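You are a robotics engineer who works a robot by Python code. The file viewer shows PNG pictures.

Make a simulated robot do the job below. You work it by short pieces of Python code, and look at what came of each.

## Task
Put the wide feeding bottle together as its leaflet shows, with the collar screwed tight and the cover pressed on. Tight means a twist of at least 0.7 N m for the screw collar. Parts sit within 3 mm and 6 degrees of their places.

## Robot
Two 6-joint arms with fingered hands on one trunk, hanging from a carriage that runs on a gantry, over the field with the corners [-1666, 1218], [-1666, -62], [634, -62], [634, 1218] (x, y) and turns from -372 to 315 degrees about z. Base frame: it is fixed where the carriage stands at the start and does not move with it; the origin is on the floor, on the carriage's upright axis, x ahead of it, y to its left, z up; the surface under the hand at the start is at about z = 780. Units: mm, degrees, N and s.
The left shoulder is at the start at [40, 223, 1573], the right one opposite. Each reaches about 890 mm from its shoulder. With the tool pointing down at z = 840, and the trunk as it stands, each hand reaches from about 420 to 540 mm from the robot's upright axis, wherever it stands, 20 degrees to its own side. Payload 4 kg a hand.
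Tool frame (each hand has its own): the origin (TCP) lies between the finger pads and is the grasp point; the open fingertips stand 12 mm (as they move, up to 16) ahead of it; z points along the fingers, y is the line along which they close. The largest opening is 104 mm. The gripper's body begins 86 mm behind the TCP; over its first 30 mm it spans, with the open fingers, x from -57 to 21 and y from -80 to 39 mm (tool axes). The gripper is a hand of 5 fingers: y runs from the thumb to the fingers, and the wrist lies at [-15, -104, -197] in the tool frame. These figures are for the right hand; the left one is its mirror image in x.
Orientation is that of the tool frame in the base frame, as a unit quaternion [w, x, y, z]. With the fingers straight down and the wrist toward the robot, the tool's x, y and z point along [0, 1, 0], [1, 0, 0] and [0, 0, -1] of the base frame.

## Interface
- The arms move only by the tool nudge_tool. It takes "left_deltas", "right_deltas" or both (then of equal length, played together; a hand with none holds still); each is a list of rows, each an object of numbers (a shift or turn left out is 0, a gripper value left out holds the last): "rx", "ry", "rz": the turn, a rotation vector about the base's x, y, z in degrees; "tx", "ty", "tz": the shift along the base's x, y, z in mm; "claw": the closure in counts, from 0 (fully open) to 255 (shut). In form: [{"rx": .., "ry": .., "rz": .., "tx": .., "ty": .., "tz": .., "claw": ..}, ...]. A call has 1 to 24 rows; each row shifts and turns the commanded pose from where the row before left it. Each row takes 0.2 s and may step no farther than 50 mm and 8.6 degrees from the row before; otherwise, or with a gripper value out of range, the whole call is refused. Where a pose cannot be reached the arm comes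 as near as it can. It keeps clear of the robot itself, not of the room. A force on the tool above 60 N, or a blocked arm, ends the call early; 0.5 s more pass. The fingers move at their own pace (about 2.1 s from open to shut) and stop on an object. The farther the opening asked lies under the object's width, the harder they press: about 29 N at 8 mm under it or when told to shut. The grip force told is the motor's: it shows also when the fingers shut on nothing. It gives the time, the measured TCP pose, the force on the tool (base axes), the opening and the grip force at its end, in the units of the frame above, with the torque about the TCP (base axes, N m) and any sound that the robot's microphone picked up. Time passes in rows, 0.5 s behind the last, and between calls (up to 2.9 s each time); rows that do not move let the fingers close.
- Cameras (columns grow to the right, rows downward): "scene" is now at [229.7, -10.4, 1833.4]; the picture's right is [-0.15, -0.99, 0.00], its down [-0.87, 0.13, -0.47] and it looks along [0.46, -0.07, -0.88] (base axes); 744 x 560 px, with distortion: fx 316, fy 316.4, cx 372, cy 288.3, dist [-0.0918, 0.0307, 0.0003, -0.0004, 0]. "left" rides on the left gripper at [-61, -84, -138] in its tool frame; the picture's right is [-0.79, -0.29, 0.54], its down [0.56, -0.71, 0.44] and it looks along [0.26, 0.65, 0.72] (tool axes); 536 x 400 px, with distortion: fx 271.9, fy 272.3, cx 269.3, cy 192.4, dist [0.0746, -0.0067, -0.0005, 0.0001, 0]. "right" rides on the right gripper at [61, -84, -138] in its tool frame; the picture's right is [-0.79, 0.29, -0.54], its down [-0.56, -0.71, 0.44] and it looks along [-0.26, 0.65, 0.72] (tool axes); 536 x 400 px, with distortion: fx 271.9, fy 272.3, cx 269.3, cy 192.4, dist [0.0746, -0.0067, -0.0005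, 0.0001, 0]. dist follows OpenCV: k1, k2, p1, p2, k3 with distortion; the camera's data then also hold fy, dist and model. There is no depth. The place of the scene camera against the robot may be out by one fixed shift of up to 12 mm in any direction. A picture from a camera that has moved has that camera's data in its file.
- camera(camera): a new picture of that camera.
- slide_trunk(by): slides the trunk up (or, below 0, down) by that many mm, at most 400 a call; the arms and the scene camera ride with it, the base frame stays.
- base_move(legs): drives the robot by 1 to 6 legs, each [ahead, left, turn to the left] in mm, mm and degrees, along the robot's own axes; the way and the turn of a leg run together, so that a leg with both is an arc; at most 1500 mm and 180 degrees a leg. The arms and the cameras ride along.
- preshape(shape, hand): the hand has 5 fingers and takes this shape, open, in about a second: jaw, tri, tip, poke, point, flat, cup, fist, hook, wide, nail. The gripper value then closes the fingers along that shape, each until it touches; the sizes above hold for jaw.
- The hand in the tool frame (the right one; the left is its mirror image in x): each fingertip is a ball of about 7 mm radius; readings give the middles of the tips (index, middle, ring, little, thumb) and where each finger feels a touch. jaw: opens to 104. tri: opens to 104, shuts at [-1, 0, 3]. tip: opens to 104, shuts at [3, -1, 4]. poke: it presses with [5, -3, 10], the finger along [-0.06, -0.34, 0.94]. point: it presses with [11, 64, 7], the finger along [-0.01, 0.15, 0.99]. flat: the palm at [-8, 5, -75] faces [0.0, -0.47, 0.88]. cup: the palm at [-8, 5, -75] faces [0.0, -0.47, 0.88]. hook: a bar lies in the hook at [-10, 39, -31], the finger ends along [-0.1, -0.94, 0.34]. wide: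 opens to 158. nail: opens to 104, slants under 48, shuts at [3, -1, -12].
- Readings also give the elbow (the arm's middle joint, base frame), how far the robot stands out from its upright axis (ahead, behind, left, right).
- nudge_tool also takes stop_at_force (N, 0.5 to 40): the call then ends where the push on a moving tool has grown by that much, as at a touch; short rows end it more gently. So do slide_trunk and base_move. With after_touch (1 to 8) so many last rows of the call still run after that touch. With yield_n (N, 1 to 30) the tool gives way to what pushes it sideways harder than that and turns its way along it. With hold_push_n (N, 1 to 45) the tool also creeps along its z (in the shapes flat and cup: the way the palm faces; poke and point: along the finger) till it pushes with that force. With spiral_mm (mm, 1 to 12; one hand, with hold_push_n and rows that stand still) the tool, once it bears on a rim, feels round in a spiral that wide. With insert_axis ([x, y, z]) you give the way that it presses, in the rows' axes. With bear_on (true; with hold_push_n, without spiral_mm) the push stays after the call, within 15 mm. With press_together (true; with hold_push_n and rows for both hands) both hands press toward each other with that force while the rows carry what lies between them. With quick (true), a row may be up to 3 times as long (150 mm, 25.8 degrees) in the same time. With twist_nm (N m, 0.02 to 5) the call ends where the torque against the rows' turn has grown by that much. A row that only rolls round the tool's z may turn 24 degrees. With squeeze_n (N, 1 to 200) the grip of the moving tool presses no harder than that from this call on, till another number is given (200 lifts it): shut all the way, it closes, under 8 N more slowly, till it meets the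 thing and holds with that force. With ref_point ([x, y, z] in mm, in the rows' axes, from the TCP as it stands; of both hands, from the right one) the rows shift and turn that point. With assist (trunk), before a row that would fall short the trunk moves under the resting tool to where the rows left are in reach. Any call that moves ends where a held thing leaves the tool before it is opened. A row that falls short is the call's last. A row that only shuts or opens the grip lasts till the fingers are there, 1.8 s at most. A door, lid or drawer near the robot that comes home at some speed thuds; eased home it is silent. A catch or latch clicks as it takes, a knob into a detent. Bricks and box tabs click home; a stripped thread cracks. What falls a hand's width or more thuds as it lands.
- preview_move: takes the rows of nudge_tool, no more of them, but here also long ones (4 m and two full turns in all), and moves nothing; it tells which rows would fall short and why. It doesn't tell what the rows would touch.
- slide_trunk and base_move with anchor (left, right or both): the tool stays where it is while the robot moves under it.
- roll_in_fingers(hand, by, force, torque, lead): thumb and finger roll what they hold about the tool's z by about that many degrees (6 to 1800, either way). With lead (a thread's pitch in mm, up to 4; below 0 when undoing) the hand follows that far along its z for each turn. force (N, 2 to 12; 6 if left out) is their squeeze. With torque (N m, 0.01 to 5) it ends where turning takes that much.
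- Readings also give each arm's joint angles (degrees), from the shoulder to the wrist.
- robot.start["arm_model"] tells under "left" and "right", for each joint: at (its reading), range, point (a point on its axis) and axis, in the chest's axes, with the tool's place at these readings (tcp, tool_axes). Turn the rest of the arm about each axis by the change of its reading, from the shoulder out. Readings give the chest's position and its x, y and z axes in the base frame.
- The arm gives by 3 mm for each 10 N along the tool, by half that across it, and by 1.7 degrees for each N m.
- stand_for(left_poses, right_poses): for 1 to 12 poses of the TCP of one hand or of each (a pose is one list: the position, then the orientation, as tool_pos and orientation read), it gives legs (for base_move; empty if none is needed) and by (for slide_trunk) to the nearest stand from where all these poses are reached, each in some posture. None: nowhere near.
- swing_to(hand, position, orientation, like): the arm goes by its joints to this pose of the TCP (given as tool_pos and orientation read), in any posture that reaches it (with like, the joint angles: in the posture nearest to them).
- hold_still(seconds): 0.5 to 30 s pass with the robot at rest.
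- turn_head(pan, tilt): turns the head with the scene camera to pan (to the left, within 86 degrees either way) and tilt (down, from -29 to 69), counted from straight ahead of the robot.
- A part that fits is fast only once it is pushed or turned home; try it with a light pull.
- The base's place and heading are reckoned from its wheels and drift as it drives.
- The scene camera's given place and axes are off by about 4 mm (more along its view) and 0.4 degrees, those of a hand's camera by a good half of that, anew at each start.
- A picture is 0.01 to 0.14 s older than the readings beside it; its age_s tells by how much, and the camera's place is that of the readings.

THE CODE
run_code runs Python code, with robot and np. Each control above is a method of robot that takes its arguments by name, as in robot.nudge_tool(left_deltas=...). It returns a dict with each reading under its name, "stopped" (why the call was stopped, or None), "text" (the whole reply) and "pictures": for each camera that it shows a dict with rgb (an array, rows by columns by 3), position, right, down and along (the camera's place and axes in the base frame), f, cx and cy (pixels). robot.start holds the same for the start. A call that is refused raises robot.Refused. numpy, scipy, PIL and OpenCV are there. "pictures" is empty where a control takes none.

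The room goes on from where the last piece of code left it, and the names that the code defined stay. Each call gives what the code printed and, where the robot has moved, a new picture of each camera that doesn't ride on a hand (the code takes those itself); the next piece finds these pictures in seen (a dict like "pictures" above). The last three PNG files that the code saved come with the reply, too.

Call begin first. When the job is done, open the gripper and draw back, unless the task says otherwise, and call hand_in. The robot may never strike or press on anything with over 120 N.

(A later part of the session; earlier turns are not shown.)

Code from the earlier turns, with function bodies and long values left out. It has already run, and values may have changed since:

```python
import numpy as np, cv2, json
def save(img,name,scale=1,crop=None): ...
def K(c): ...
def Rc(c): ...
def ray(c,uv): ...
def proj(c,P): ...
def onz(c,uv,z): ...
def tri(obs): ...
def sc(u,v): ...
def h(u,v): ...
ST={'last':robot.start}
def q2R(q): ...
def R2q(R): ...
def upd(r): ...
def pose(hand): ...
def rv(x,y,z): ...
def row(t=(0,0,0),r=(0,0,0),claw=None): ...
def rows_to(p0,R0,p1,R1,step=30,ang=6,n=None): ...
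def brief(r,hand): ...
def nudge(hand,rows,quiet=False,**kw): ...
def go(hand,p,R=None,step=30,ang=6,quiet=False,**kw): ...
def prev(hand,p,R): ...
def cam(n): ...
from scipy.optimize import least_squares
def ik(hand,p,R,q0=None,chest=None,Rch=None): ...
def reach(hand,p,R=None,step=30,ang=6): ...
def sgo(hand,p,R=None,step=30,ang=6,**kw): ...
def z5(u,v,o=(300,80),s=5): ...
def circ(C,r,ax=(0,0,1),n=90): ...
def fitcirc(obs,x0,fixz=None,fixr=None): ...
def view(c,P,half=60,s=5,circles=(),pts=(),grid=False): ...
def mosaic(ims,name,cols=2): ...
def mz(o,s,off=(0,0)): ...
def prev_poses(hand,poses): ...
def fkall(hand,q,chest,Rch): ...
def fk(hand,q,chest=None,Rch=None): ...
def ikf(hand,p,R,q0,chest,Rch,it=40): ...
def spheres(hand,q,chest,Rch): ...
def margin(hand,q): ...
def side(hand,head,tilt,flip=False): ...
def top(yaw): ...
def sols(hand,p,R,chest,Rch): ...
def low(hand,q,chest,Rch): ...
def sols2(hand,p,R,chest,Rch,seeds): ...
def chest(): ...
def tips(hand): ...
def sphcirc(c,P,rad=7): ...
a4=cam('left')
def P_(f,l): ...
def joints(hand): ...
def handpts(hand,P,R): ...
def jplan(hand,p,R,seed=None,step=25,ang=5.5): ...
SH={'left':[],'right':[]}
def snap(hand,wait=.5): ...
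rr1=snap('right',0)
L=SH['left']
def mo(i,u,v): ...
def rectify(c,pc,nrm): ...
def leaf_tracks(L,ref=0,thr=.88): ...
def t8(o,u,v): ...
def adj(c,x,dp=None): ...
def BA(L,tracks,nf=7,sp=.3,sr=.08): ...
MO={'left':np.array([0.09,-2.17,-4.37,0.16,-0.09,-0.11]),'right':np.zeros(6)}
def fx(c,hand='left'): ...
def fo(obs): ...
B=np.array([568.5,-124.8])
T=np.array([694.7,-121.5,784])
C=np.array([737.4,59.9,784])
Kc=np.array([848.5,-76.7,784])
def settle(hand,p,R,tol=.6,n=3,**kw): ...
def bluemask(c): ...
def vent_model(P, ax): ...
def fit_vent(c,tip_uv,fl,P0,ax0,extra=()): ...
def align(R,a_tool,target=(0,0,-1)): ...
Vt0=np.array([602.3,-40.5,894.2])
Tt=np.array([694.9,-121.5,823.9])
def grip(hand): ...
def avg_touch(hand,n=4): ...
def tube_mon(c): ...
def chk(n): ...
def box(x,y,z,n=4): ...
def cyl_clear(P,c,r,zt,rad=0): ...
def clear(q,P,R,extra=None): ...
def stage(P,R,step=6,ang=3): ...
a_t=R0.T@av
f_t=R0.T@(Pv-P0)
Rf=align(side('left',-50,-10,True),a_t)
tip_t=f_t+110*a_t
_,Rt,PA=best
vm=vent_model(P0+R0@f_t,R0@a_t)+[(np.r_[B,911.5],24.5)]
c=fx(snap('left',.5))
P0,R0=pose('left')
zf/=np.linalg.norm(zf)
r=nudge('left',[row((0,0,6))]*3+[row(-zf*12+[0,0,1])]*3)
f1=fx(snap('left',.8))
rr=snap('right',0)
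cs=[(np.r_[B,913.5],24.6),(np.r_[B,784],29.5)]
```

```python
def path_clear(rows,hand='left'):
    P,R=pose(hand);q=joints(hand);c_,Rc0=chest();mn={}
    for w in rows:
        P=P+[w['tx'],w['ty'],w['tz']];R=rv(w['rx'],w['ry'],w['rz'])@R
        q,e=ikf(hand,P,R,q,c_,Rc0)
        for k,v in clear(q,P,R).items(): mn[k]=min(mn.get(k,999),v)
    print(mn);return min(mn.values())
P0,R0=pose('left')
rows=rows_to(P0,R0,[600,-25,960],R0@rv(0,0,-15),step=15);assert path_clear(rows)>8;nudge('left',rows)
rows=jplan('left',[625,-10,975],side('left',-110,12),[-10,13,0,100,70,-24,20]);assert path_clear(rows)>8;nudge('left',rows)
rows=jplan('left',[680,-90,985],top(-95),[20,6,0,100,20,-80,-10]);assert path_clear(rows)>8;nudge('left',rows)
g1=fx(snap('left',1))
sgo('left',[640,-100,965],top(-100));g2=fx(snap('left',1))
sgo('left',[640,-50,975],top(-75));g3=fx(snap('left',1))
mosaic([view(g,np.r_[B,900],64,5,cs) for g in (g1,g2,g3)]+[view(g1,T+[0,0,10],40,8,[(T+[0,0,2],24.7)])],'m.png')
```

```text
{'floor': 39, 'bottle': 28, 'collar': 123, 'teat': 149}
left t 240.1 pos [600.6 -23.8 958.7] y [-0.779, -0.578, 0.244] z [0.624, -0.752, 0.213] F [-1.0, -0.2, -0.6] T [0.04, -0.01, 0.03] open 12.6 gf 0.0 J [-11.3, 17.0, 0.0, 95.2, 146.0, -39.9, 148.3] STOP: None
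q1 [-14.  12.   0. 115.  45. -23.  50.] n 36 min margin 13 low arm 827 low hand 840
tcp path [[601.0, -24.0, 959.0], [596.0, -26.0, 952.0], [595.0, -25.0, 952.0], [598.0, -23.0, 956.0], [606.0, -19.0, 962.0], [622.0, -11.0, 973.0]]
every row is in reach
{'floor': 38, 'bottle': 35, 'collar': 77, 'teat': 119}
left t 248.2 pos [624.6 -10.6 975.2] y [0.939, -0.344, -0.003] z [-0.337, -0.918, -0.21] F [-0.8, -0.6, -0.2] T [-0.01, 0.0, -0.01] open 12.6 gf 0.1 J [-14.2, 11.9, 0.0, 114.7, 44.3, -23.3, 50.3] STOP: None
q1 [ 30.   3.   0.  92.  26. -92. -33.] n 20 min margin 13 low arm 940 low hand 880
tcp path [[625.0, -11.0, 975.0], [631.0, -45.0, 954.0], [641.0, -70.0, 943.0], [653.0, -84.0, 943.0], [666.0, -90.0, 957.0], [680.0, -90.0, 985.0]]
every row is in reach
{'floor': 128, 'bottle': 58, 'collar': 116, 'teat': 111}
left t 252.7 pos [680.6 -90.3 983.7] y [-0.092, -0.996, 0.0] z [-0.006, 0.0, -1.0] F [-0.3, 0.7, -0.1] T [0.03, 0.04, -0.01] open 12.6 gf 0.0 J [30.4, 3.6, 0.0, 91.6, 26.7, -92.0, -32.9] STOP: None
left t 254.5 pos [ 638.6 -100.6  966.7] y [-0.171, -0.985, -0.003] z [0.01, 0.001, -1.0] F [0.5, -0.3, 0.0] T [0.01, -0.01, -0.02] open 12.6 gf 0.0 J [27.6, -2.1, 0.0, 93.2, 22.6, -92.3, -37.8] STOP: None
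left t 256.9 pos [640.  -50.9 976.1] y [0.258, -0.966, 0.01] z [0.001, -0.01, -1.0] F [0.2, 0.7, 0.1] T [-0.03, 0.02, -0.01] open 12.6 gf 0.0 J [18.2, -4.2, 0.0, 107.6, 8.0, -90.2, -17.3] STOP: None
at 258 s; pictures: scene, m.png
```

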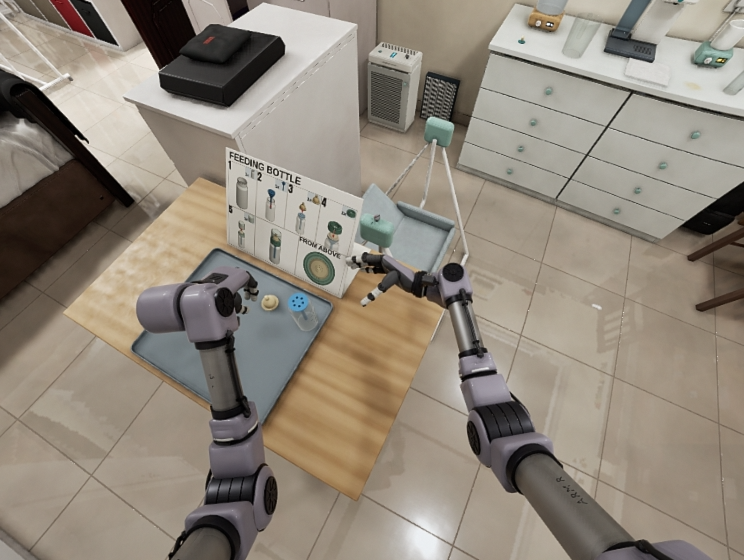

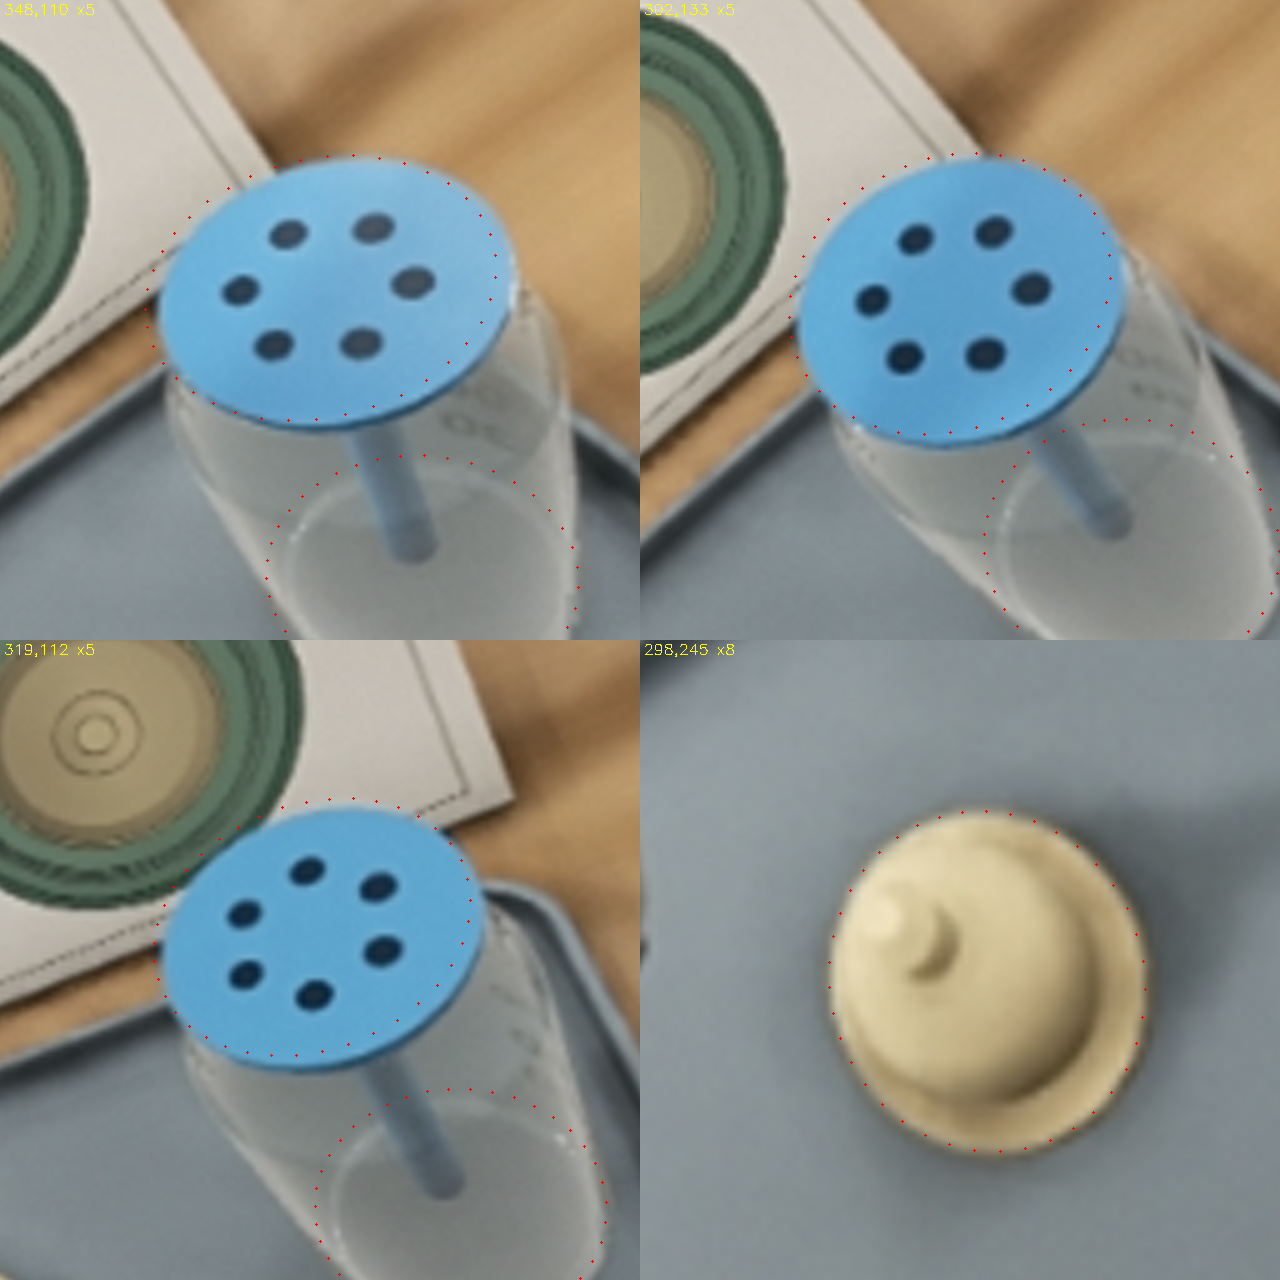

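```python
A1=mz((348,110),5);A2=mz((302,133),5,(640,0));A3=mz((319,112),5,(0,640))
h1=P_(A1,[(288,234),(373,228),(413,283),(361,343),(274,345),(240,290)])
h2=P_(A2,[(915,239),(993,232),(1031,289),(985,354),(904,357),(872,300)])
h3=P_(A3,[(307,871),(378,887),(382,951),(314,995),(245,974),(244,914)])
for s_ in range(6):
    H=[tri([(g1,h1[i]),(g2,h2[i]),(g3,h3[(i+s_)%6])]) for i in range(6)]
    e=np.mean([np.abs(x[1]).mean() for x in H]);print(s_,round(e,2),np.mean([x[0] for x in H],0))
    if e<1.2: HH=np.array([x[0] for x in H]);print(HH)
edge=[(g1,P_(A1,[(158,305),(200,225),(350,156),(470,190),(514,270),(470,360),(320,422),(200,390)])),(g2,P_(A2,[(797,320),(850,215),(980,156),(1090,200),(1126,280),(1080,380),(945,441),(840,405)])),(g3,P_(A3,[(160,955),(210,865),(345,807),(445,835),(486,905),(440,1000),(305,1063),(200,1035)]))]
print(fitcirc(edge,[568,-124,913,24.6]),fitcirc(edge,[568,-124,913,24.6],fixz=913.5))
```

```text
0 0.28 [ 567.8 -122.3  914.1]
[[ 564.9 -134.   914.1]
 [ 556.1 -125.9  913.6]
 [ 559.2 -113.8  914.2]
 [ 570.7 -110.6  914. ]
 [ 579.4 -118.7  914.5]
 [ 576.5 -130.6  914.1]]
1 3.01 [ 567.8 -122.7  914.8]
2 5.28 [ 568.5 -120.9  917.7]
3 6.27 [ 569.1 -118.6  920.1]
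4 5.24 [ 569.  -118.8  918.4]
5 3.01 [ 568.4 -120.5  915.6]
(array([ 567.6, -122.7,  913.5,   24.5]), 0.45) (array([ 567.6, -122.7,  913.5,   24.5]), 0.45)
at 258 s; pictures: none, as the robot has not moved
```

```python
B=np.array([567.7,-122.7]);ZV=913.8
prof=[(0,24.6),(2.5,24.6),(3,18),(12,17.5),(20,14.5),(27,6),(35,6.3),(40,3)]
def teat_model(P,ax=np.array([0,0,1.])): return [(P+ax*h_,r_,ax) for h_,r_ in prof]
mosaic([view(fx(a4),T+[0,0,15],40,8,teat_model(T)),view(fx(L[7]),T+[0,0,15],32,10,teat_model(T)),view(fx(L[5]),T+[0,0,15],40,8,teat_model(T)),view(rr,T+[0,0,15],32,10)],'m.png')
YT=-90
c_,Rc0=chest()
for yaw in (-70,-80,-90,-100,-110,-120):
    print(yaw,[(lambda o:(round(margin('left',o[0])),round(o[1])))(ikf('left',np.array(p),top(yaw),joints('left'),c_,Rc0)) for p in (T+[0,0,37],T+[0,0,200],np.r_[B,985],np.r_[B,950])])
```

```text
-70 [(25, 0), (26, 0), (-20, 7), (-20, 0)]
-80 [(30, 0), (30, 0), (-14, 0), (-14, 0)]
-90 [(35, 0), (28, 0), (-7, 0), (-7, 0)]
-100 [(40, 0), (25, 0), (0, 0), (0, 0)]
-110 [(34, 0), (22, 0), (7, 0), (7, 0)]
-120 [(20, 0), (19, 0), (12, 0), (12, 0)]
at 258 s; pictures: m.png
```

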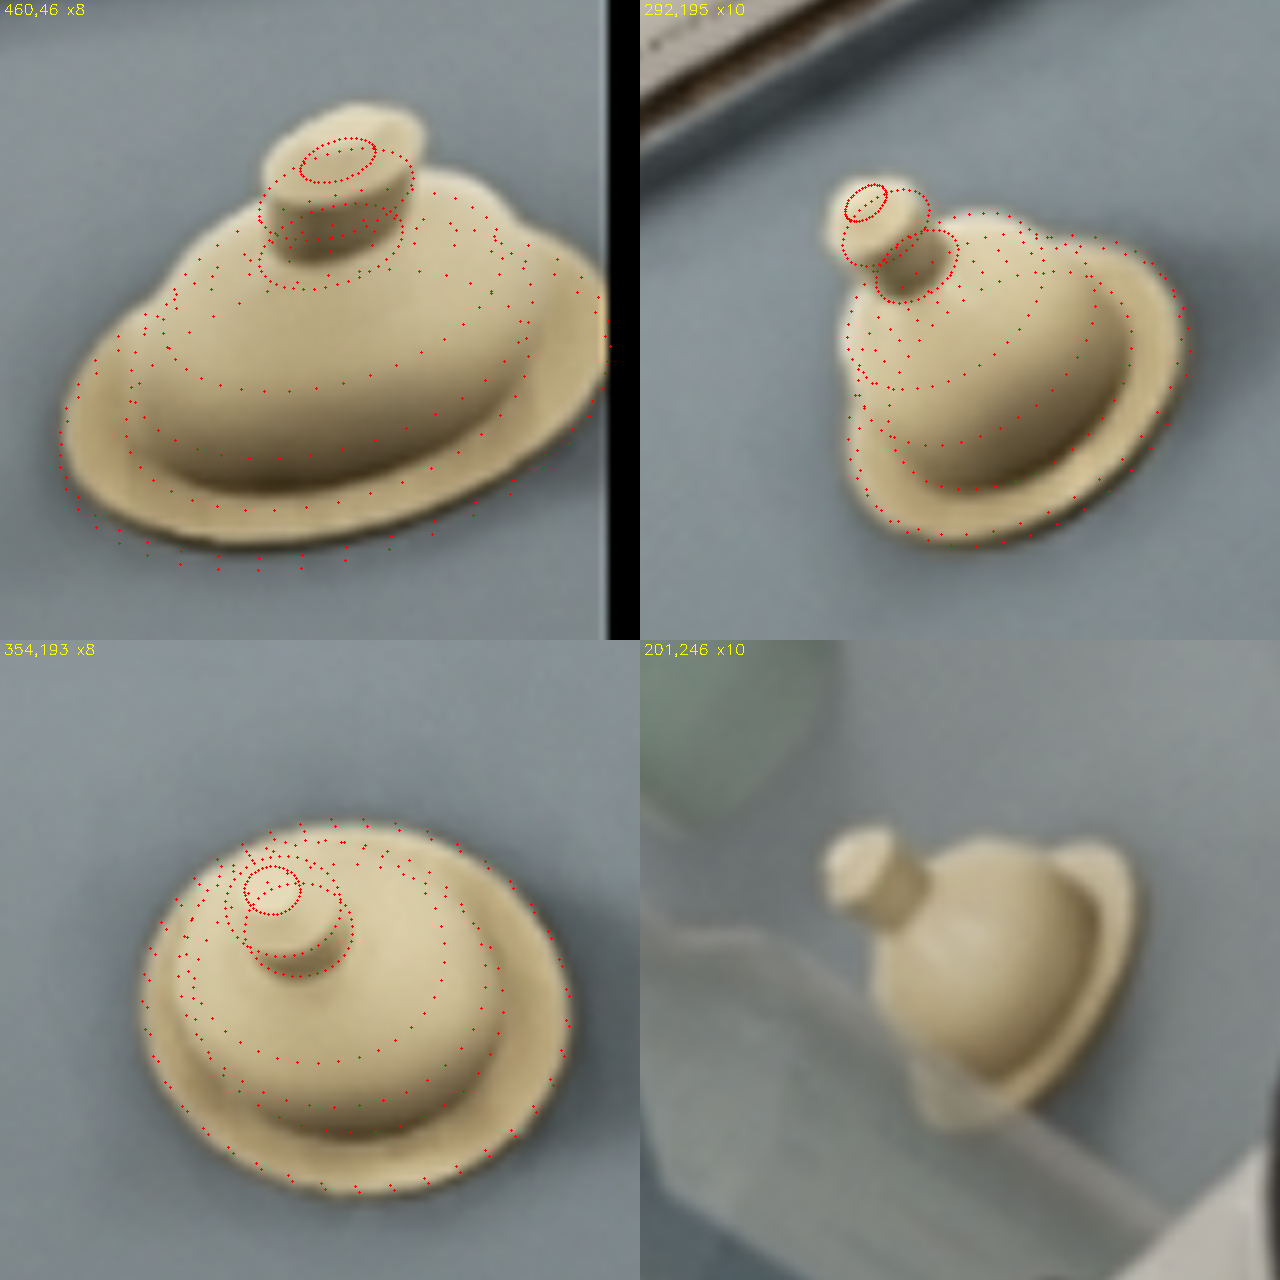

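```python
RT=top(-112)
r=nudge('left',[row(claw=180),row()],True)
GT=T+[0,0,37]-RT@np.array([1.5,-.6,0])
sgo('left',np.r_[GT[:2],975],RT)
sgo('left',GT+[0,0,35],RT,step=20)
c=fx(snap('left',1));P0,R0=pose('left');print(R0.T@(T-P0))
t1=c
mosaic([view(c,T+[0,0,20],60,6,teat_model(T))],'m.png',1)
```

```text
left t 260.9 pos [ 692.9 -120.6  974.1] y [-0.375, -0.927, -0.008] z [0.002, 0.008, -1.0] F [-0.1, -0.1, -0.8] T [0.01, -0.08, 0.01] open 27.8 gf 0.0 J [40.0, 4.3, 0.0, 74.4, 34.2, -92.8, -50.8] STOP: None
left t 262.5 pos [ 693.6 -121.5  857.7] y [-0.375, -0.927, -0.0] z [0.002, -0.0, -1.0] F [0.7, 0.3, 0.1] T [0.02, -0.01, -0.01] open 27.8 gf 0.0 J [38.7, 3.8, 0.0, 55.3, 35.1, -75.3, -62.2] STOP: None
[ 0.8  0.1 73.8]
at 263 s; pictures: scene, m.png
```

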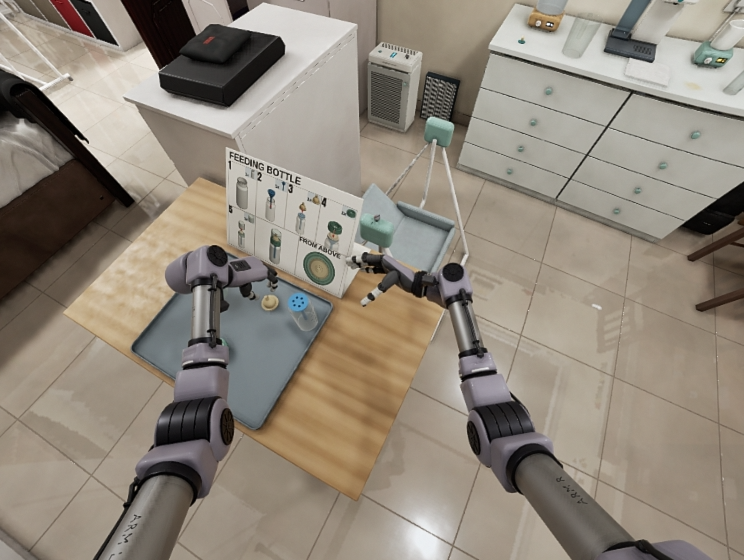

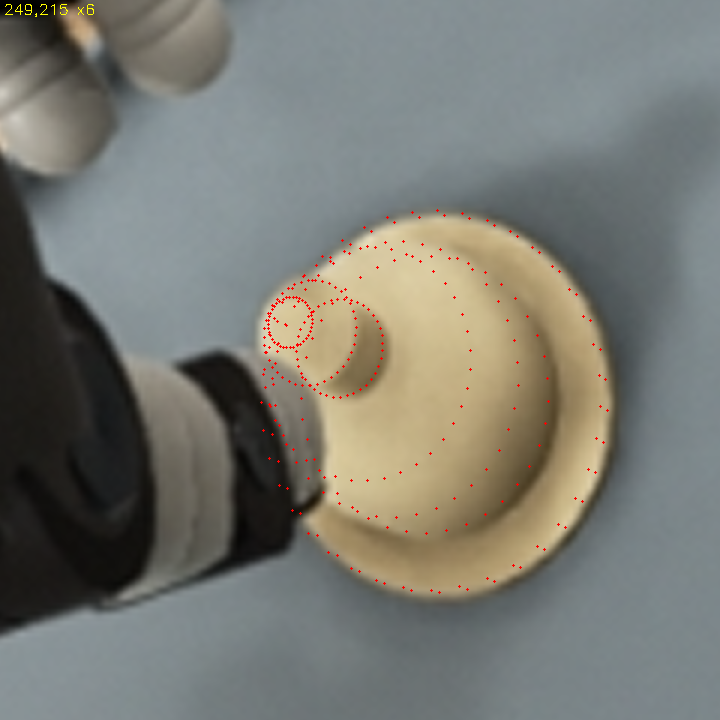

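```python
r=go('left',GT,RT,step=6,stop_at_force=3)
upd(robot.hold_still(seconds=.6));P0,R0=pose('left');print(R0.T@(T-P0))
r=nudge('left',[row(claw=255),row(),row(),row()],squeeze_n=5);avg_touch('left',2)
c=fx(snap('left',0));rr=snap('right',0)
mosaic([view(c,T+[0,0,20],64,5,teat_model(T)),view(rr,T+[0,0,20],32,10)],'m.png')
```

```text
left t 265.4 pos [ 692.7 -121.8  820.2] y [-0.373, -0.928, 0.006] z [-0.003, -0.006, -1.0] F [-0.2, 0.5, -1.0] T [0.0, 0.01, 0.0] open 27.8 gf 0.1 J [41.1, 3.7, 0.0, 44.4, 37.1, -68.5, -67.5] STOP: None
[ 2.1 -1.2 35.8]
left t 268.2 pos [ 693.1 -122.   820.9] y [-0.375, -0.927, 0.007] z [-0.005, -0.005, -1.0] F [-1.0, 0.2, 3.7] T [-0.05, 0.0, 0.0] open 4.0 gf 4.8 J [40.9, 3.7, 0.0, 44.8, 37.1, -68.6, -67.5] STOP: None
 gf 4.8 open 2.8 touch [[-0.9, 2.0, 3.0], [5.8, 9.3, 11.9], [nan, nan, nan], [nan, nan, nan], [1.6, -5.2, 3.2]] tips [[-6.2, 4.7, 3.1], [9.8, 11.2, 4.2], [0.8, -10.8, 3.2]]
at 269 s; pictures: scene, m.png
```

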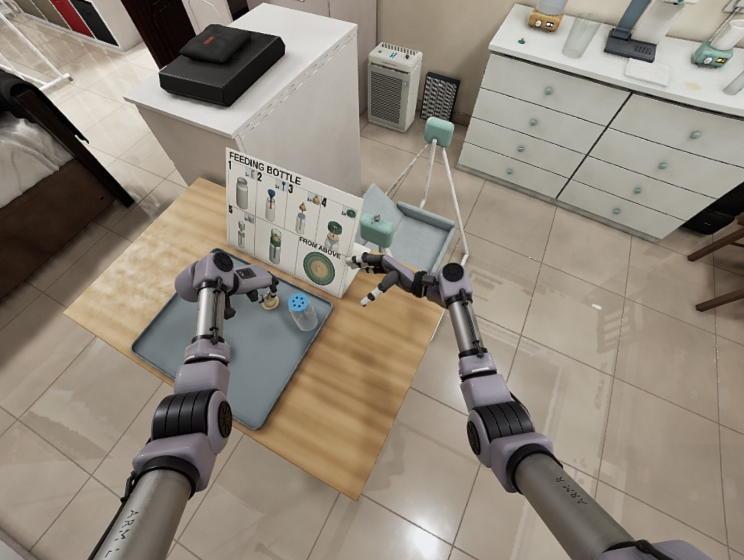

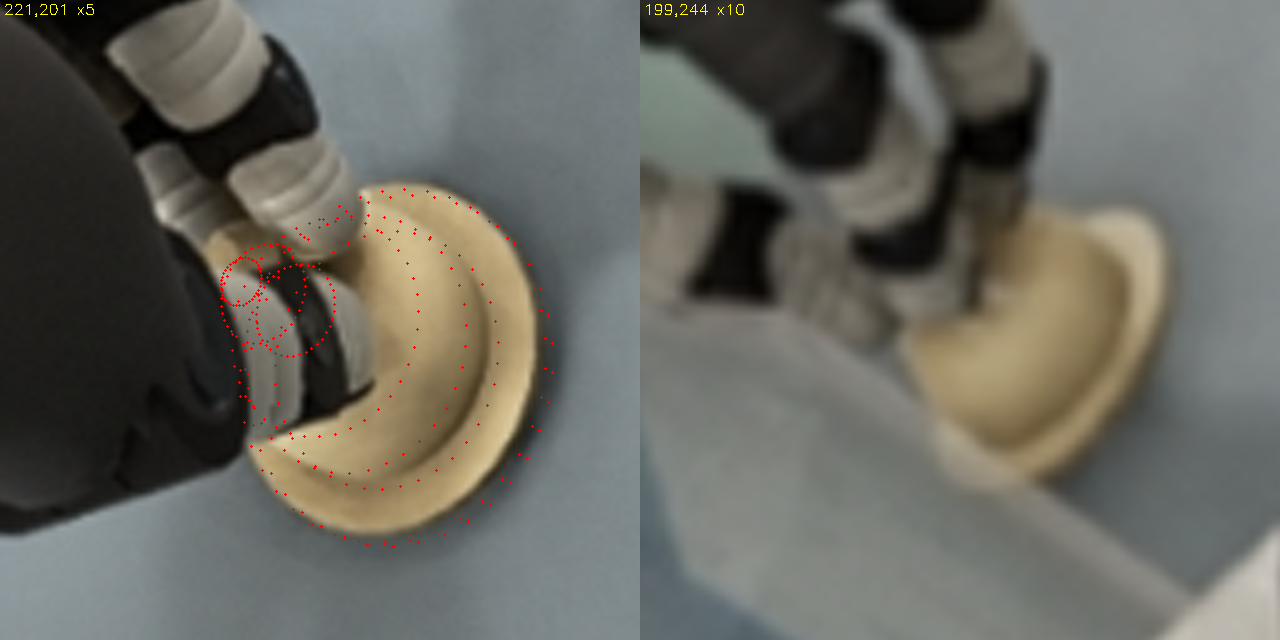

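```python
r=nudge('left',[row(claw=185),row(),row()],True)
c=fx(snap('left',.5))
def edge_fit(c,P,r_,maskf,fixr=True,ang=(0,360),w=4):
    # radial search for the strongest step of maskf round a level circle
    g=maskf(c['rgb'].astype(np.float32));pts=[]
    for a in np.radians(np.arange(ang[0],ang[1],6)):
        u=np.array([np.cos(a),np.sin(a),0]);rs=np.arange(r_-w,r_+w+.01,.2)
        uv=proj(c,P+np.outer(rs,u)).astype(np.float32)
        if uv.min()<1 or uv[:,0].max()>534 or uv[:,1].max()>398: continue
        v=cv2.remap(g,uv[None,:,0],uv[None,:,1],cv2.INTER_LINEAR)[0]
        hi=v[:5].mean();lo=v[-5:].mean()
        if hi<18 or lo>8: continue
        mid=(hi+lo)/2;k=np.nonzero(v>mid)[0].max()
        if k>=len(v)-1: continue
        f=(v[k]-mid)/(v[k]-v[k+1]);pts.append(uv[k]*(1-f)+uv[k+1]*f)
    return pts
yel=lambda a:a[...,0]-a[...,2]
pts=edge_fit(c,T+[0,0,1.5],24.6,yel,w=5);x,e=fitcirc([(c,pts)],np.r_[T[:2],785.5,24.6],fixz=785.5);print(len(pts),x,e)
pts1=edge_fit(t1,T+[0,0,1.5],24.6,yel,w=5);print(len(pts1),fitcirc([(t1,pts1)],np.r_[T[:2],785.5,24.6],fixz=785.5))
T2=np.r_[x[:2],784];P0,R0=pose('left');print(R0.T@(T2-P0))
mosaic([view(c,T+[0,0,20],64,6,teat_model(T2))],'m.png',1)
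```

```text
38 [ 695.4 -123.3  785.5   24.4] 0.71
54 (array([ 694.5, -120.7,  785.5,   25.2]), 0.93)
[ 3.6  0.9 35.5]
at 272 s; pictures: scene, m.png
```

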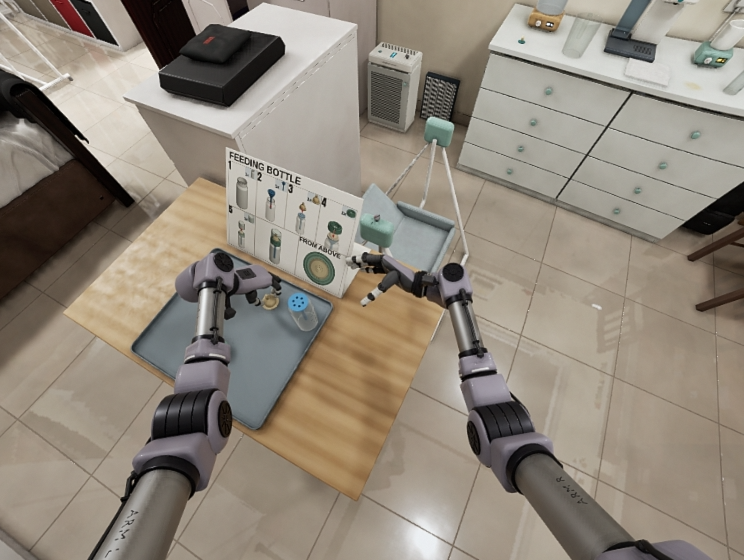

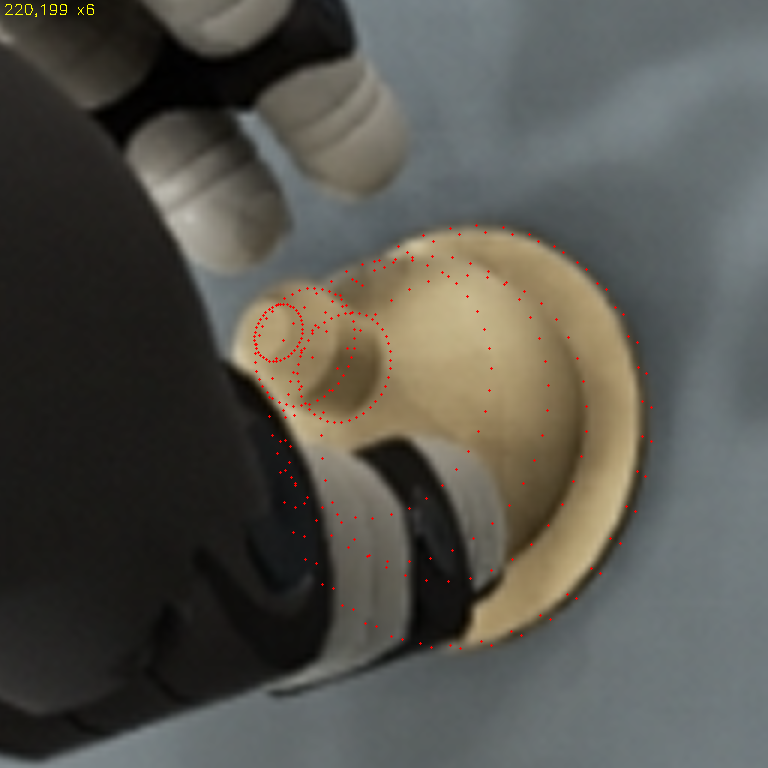

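```python
d=R0@np.array([2.6,1.2,-2.6])
r=nudge('left',[row(d/2),row(d/2),row(),row()])
r=nudge('left',[row(claw=255),row(),row(),row()],squeeze_n=5);avg_touch('left',2)
c=fx(snap('left',0));rr=snap('right',0)
mosaic([view(c,T+[0,0,20],64,5,teat_model(T2)),view(rr,T+[0,0,20],32,10)],'m.png')
```

```text
left t 272.6 pos [ 694.5 -124.1  822. ] y [-0.373, -0.928, 0.005] z [-0.007, -0.003, -1.0] F [-0.6, -0.5, -1.1] T [-0.02, 0.03, -0.01] open 26.6 gf 0.0 J [41.9, 3.7, 0.0, 43.3, 37.1, -68.3, -67.8] STOP: None
left t 274.6 pos [ 694.6 -124.   822.1] y [-0.373, -0.928, 0.005] z [-0.007, -0.003, -1.0] F [0.4, -0.3, 0.8] T [0.03, 0.02, 0.0] open 0.0 gf 3.7 J [41.9, 3.8, 0.0, 43.3, 37.1, -68.4, -67.7] STOP: None
 gf 3.6 open 0.0 touch [[-1.5, 3.0, 4.7], [7.4, 4.6, 3.8], [nan, nan, nan], [nan, nan, nan], [2.3, -5.2, 4.1]] tips [[-6.2, 5.4, 5.2], [9.6, 10.4, 4.0], [0.2, -11.1, 2.5]]
at 276 s; pictures: scene, m.png
```

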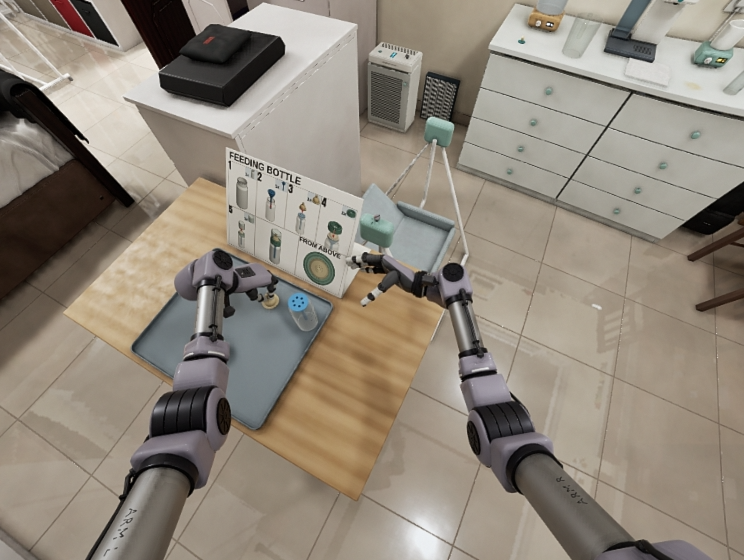

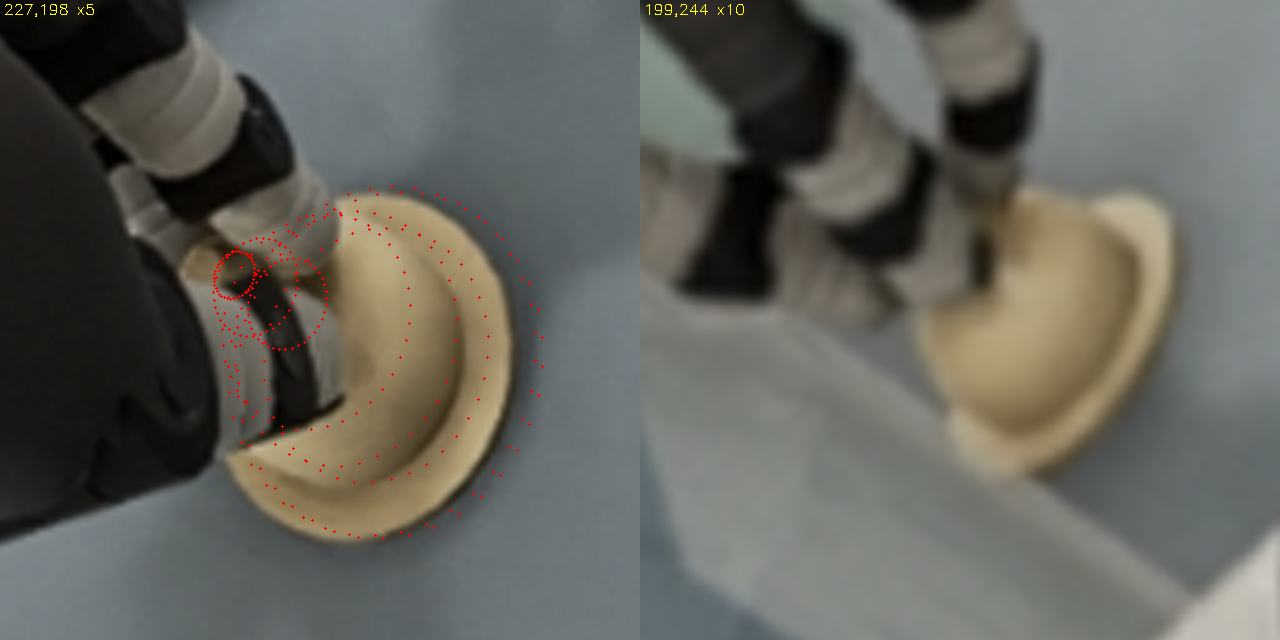

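```python
r=nudge('left',[row(claw=255),row(),row()],True,squeeze_n=10);avg_touch('left',2)
ca=fx(snap('left',0))
r=nudge('left',[row((0,0,2))]*3+[row()]);avg_touch('left',3)
cb_=fx(snap('left',0));rr=snap('right',0);P0,R0=pose('left')
def raw(c,x0,y0,n,s): return cv2.resize(c['rgb'][y0:y0+n,x0:x0+n],None,fx=s,fy=s,interpolation=cv2.INTER_CUBIC)
mosaic([raw(ca,227,198,128,4),raw(cb_,227,198,128,4),raw(rr,195,240,64,8)],'m.png',3)
```

```text
gf 7.1 open 1.1 touch [[-2.0, 2.6, 5.4], [6.7, 5.9, 6.2], [nan, nan, nan], [nan, nan, nan], [0.4, -5.6, 2.8]] tips [[-6.2, 5.4, 5.2], [9.6, 10.4, 4.0], [-0.1, -10.4, 3.2]]
left t 278.2 pos [ 694.3 -123.9  827.9] y [-0.373, -0.928, 0.007] z [-0.005, -0.005, -1.0] F [0.5, 0.0, 0.1] T [0.01, 0.01, 0.0] open 0.2 gf 6.9 J [41.3, 3.8, 0.0, 45.3, 36.8, -69.5, -66.8] STOP: None
 gf 7.0 open 0.2 touch [[-2.0, 3.1, 5.1], [7.1, 6.0, 5.2], [nan, nan, nan], [nan, nan, nan], [2.3, -5.0, 4.2]] tips [[-6.2, 5.4, 5.2], [9.6, 10.4, 4.0], [-0.1, -10.4, 3.2]]
at 280 s; pictures: scene, m.png
```

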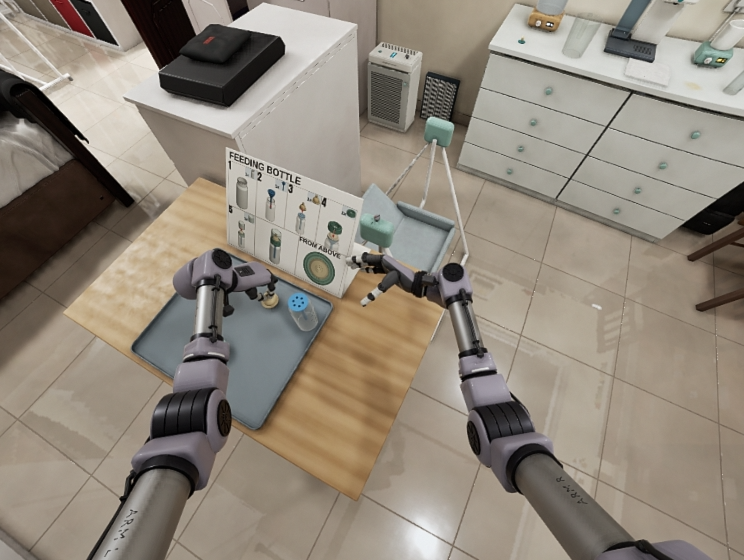

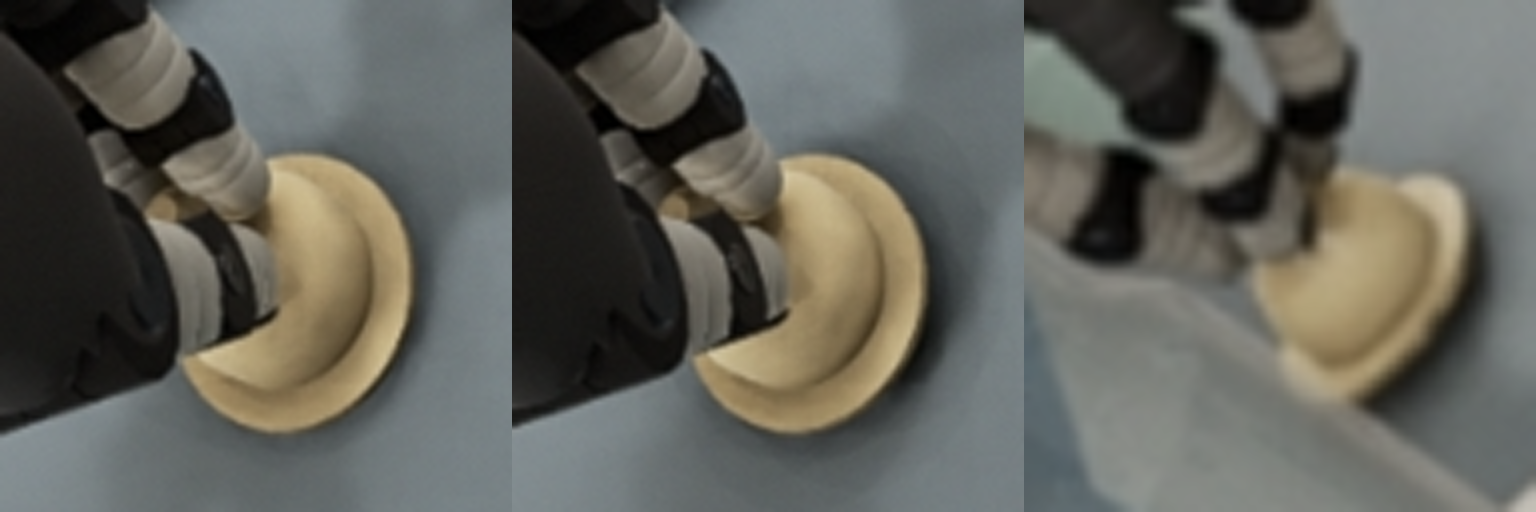

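```python
Pa,Ra=ca['tool']
pts=edge_fit(ca,T2+[2,-1,1.5],24.6,yel,w=6);x,e=fitcirc([(ca,pts)],np.r_[T2[:2],785.5,24.6],fixz=785.5);print(len(pts),x,e)
te_t=Ra.T@(np.r_[x[:2],784]-Pa);te_a=Ra.T@np.array([0,0,1.]);print(te_t)
def teat_mon():
    c=fx(snap('left',.5));P0,R0=c['tool'];Pt=P0+R0@te_t+[0,0,1.5]
    pts=edge_fit(c,Pt,24.6,yel,w=5)
    if len(pts)<10: print('few',len(pts));return c,None
    x,e=fitcirc([(c,pts)],np.r_[Pt,24.6],fixz=Pt[2]);print(P0,len(pts),'in hand',R0.T@(x[:3]-P0),round(x[3],1),e,ST['last']['left_finger_force']);return c,x
r=nudge('left',[row((0,0,5))]*6,True);teat_mon()
r=go('left',np.r_[pose('left')[0][:2],965],RT,step=7,quiet=True);teat_mon()
RTp=align(RT,te_a,(0,0,1))
r=go('left',np.r_[B,ZV+11]-RTp@te_t,RTp,step=7)
c=fx(snap('left',1));rr=snap('right',0);P0,R0=pose('left')
cs=[(np.r_[B,ZV],24.6),(P0+R0@te_t+[0,0,1.5],24.6)]
mosaic([view(c,np.r_[B,925],64,6,cs),view(rr,np.r_[B,930],48,8)],'m.png')
```

```text
43 [ 697.7 -125.4  785.5   24.7] 0.67
[ 3.8 -0.2 38.1]
[ 693.4 -124.7  858. ] 42 in hand [ 4.  -1.  36.6] 24.8 0.19 7.3
[ 693.2 -124.1  965.4] 34 in hand [ 2.8 -0.3 36.6] 24.8 0.55 6.4
left t 290.1 pos [ 565.9 -122.7  963.7] y [-0.381, -0.925, 0.005] z [-0.005, -0.003, -1.0] F [0.0, 0.1, -0.8] T [0.02, 0.02, 0.02] open 1.1 gf 6.7 J [26.8, -11.1, 0.0, 93.7, 19.8, -97.4, -47.6] STOP: None
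at 291 s; pictures: scene, m.png
```

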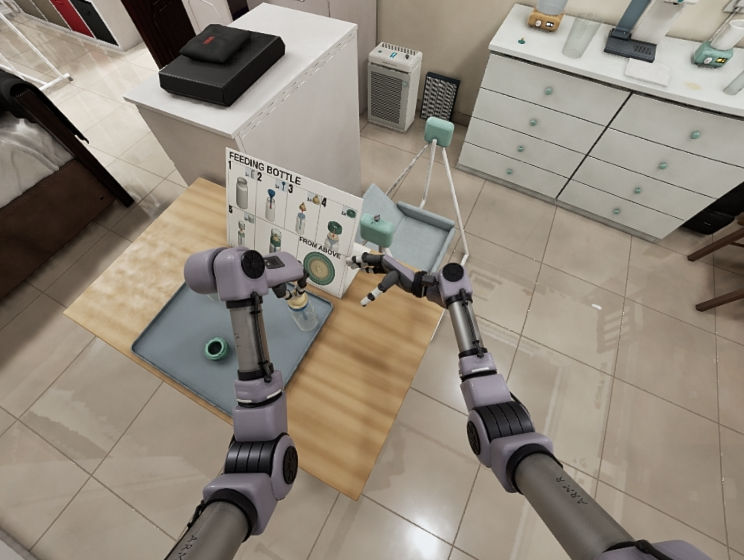

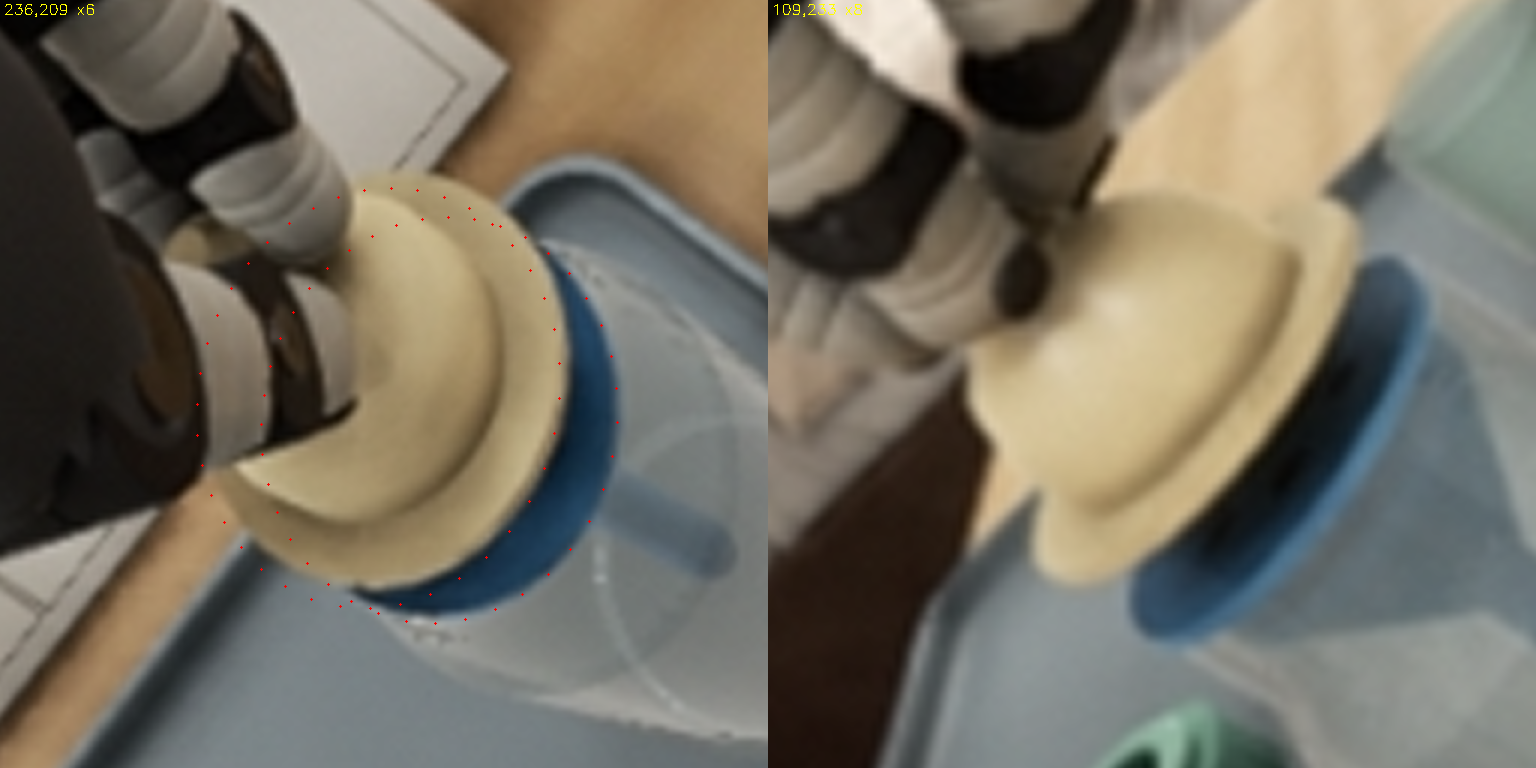

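```python
rv_=[c for c in SH['right'] if abs(c['position'][2]-rr['position'][2])<3]
# the right picture taken just after the vent was seated and the hand withdrawn
cand=[i for i,c in enumerate(SH['right'])];print(len(cand))
rs=SH['right'][-5]
for i in range(-7,0): print(i,SH['right'][i]['position'],bluemask(SH['right'][i])[265:315,150:195].sum())
k=max(range(-7,0),key=lambda i:bluemask(SH['right'][i])[265:315,150:195].sum());rs=SH['right'][k]
A=mz((99,204),4,(800,0))
hr=P_(A,[(1118,289),(1125,304),(1101,353),(1066,380),(1059,361),(1084,316)])
pj=proj(rs,HH);from scipy.optimize import linear_sum_assignment as lsa
D_=np.linalg.norm((pj-pj.mean(0))[:,None]-(np.array(hr)-np.mean(hr,0))[None],axis=2);i_,j_=lsa(D_)
obsR=[(rs,HH[a],hr[b]) for a,b in zip(i_,j_)]+[(rr1,Vt0,t8((113,316),185,135)),(rr1,Tt,t8((202,249),478,153)),(rs,np.array([737.4,59.9,815.5]),A(1008,541))]
def f(x): return np.r_[np.concatenate([(proj(adj(c,x),P)[0]-uv)/.6 for c,P,uv in obsR]),x/np.array([3,3,4,.35,.35,.35])]
o=least_squares(f,np.zeros(6));print(o.x,np.round(o.fun*.6,1));MO['right']=o.x
rc=fx(rr,'right')
mosaic([view(rc,np.r_[B,930],48,8,cs),view(fx(rs,'right'),np.r_[B,900],128,3,[(np.r_[B,ZV],24.6),(C+[0,0,31.5],23.6),(Kc+[0,0,51],21.8),(T+[0,0,1.5],24.6)])],'m.png')
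```

```text
24
-7 [ 319.2 -256.7 1017.8] 1
-6 [ 319.2 -256.7 1017.8] 217
-5 [ 319.2 -256.7 1017.7] 875
-4 [ 319.3 -256.8 1017.8] 930
-3 [ 319.3 -256.7 1017.8] 929
-2 [ 319.2 -256.7 1017.8] 927
-1 [ 319.2 -256.7 1017.8] 171
[ 5.2  3.  -5.5  0.1 -0.5  0.9] [ 0.   0.2  0.2 -0.3 -0.2  0.3  0.3  0.2 -0.1  0.1 -0.2 -0.   0.6  0.3  1.5  0.  -2.3 -1.   1.   0.6 -0.8  0.2 -0.9  1.6]
at 291 s; pictures: m.png
```

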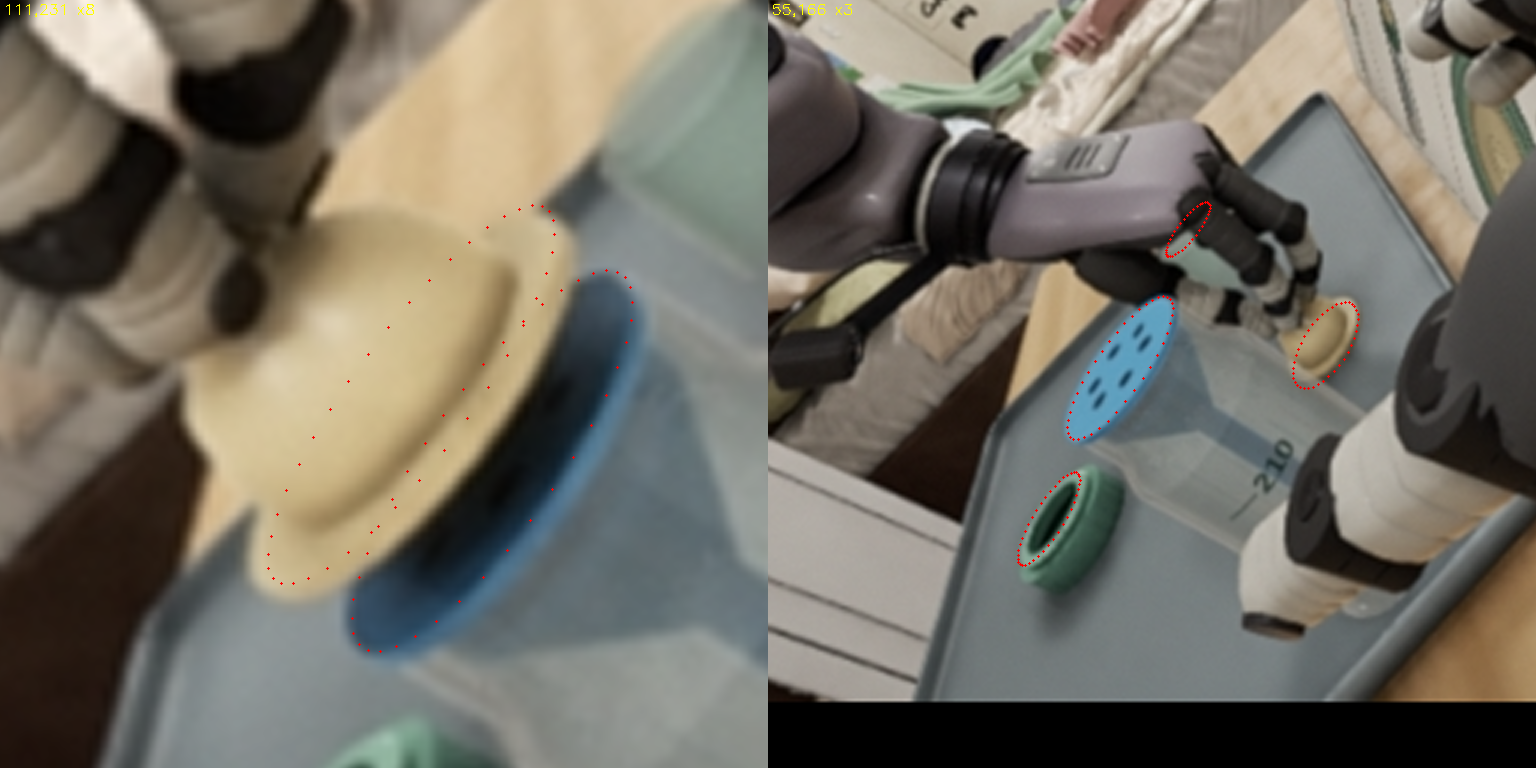

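```python
def hull_fit(obs,prof,P0,free=(0,1,2,3,4),ax0=(0,0),prior=None,quiet=False):
    x0=np.r_[P0,ax0].astype(float)
    def unp(y):
        x=x0.copy();x[list(free)]=y;ax=np.array([np.radians(x[3]),np.radians(x[4]),1]);return x,ax/np.linalg.norm(ax)
    def f(y):
        x,ax=unp(y);res=[]
        W=np.vstack([circ(x[:3]+ax*h_,r_,ax,72) for h_,r_ in prof])
        for c,pts in obs:
            uv=proj(c,W);idx=cv2.convexHull(uv.astype(np.float32),returnPoints=False)[:,0];Hh=uv[idx];E=np.roll(Hh,-1,0)-Hh
            N=np.c_[E[:,1],-E[:,0]];N/=np.linalg.norm(N,axis=1)[:,None]+1e-9
            N*=np.sign(((Hh-Hh.mean(0))*N).sum(1))[:,None]
            for p in pts: res.append((((np.array(p)-Hh)*N).sum(1)).max())
        if prior is not None: res+=list((x-x0)/np.array(prior)*.5)
        return res
    o=least_squares(f,x0[list(free)],diff_step=None,x_scale=1.,jac='3-point')
    x,ax=unp(o.x)
    if not quiet: print('fit',x,'rms',round(float(np.sqrt(np.mean(o.fun**2))),2))
    return x[:3],ax
A=mz((236,209),6);Ar=mz((111,231),8)
tl=P_(A,[(370,173),(430,175),(500,208),(550,275),(571,360),(555,450),(505,528),(440,575),(375,590),(300,572),(240,525),(215,480)])
tr_=P_(Ar,[(535,208),(565,220),(578,255),(560,320),(505,420),(420,520),(340,585),(290,603),(255,585),(250,540)])
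vl=P_(A,[(570,275),(605,335),(619,410),(602,500),(550,575),(490,607),(430,615),(380,605)])
vr=P_(Ar,[(605,268),(638,280),(650,320),(630,390),(575,490),(490,590),(410,652),(370,659),(347,630)])
Pt,at=hull_fit([(c,tl),(rc,tr_)],[(0,24.6),(2.5,24.6)],P0+R0@te_t)
Pd,ad=hull_fit([(c,vl),(rc,vr)],[(0,24.6),(-2,24.6)],np.r_[B,ZV],free=(0,1,2))
print(Pt-Pd)
```

```text
fit [ 566.8 -124.2  925.5   -2.1   -3.6] rms 0.36
fit [ 567.2 -123.3  914.1    0.     0. ] rms 0.51
[-0.4 -0.9 11.4]
at 291 s; pictures: none, as the robot has not moved
```

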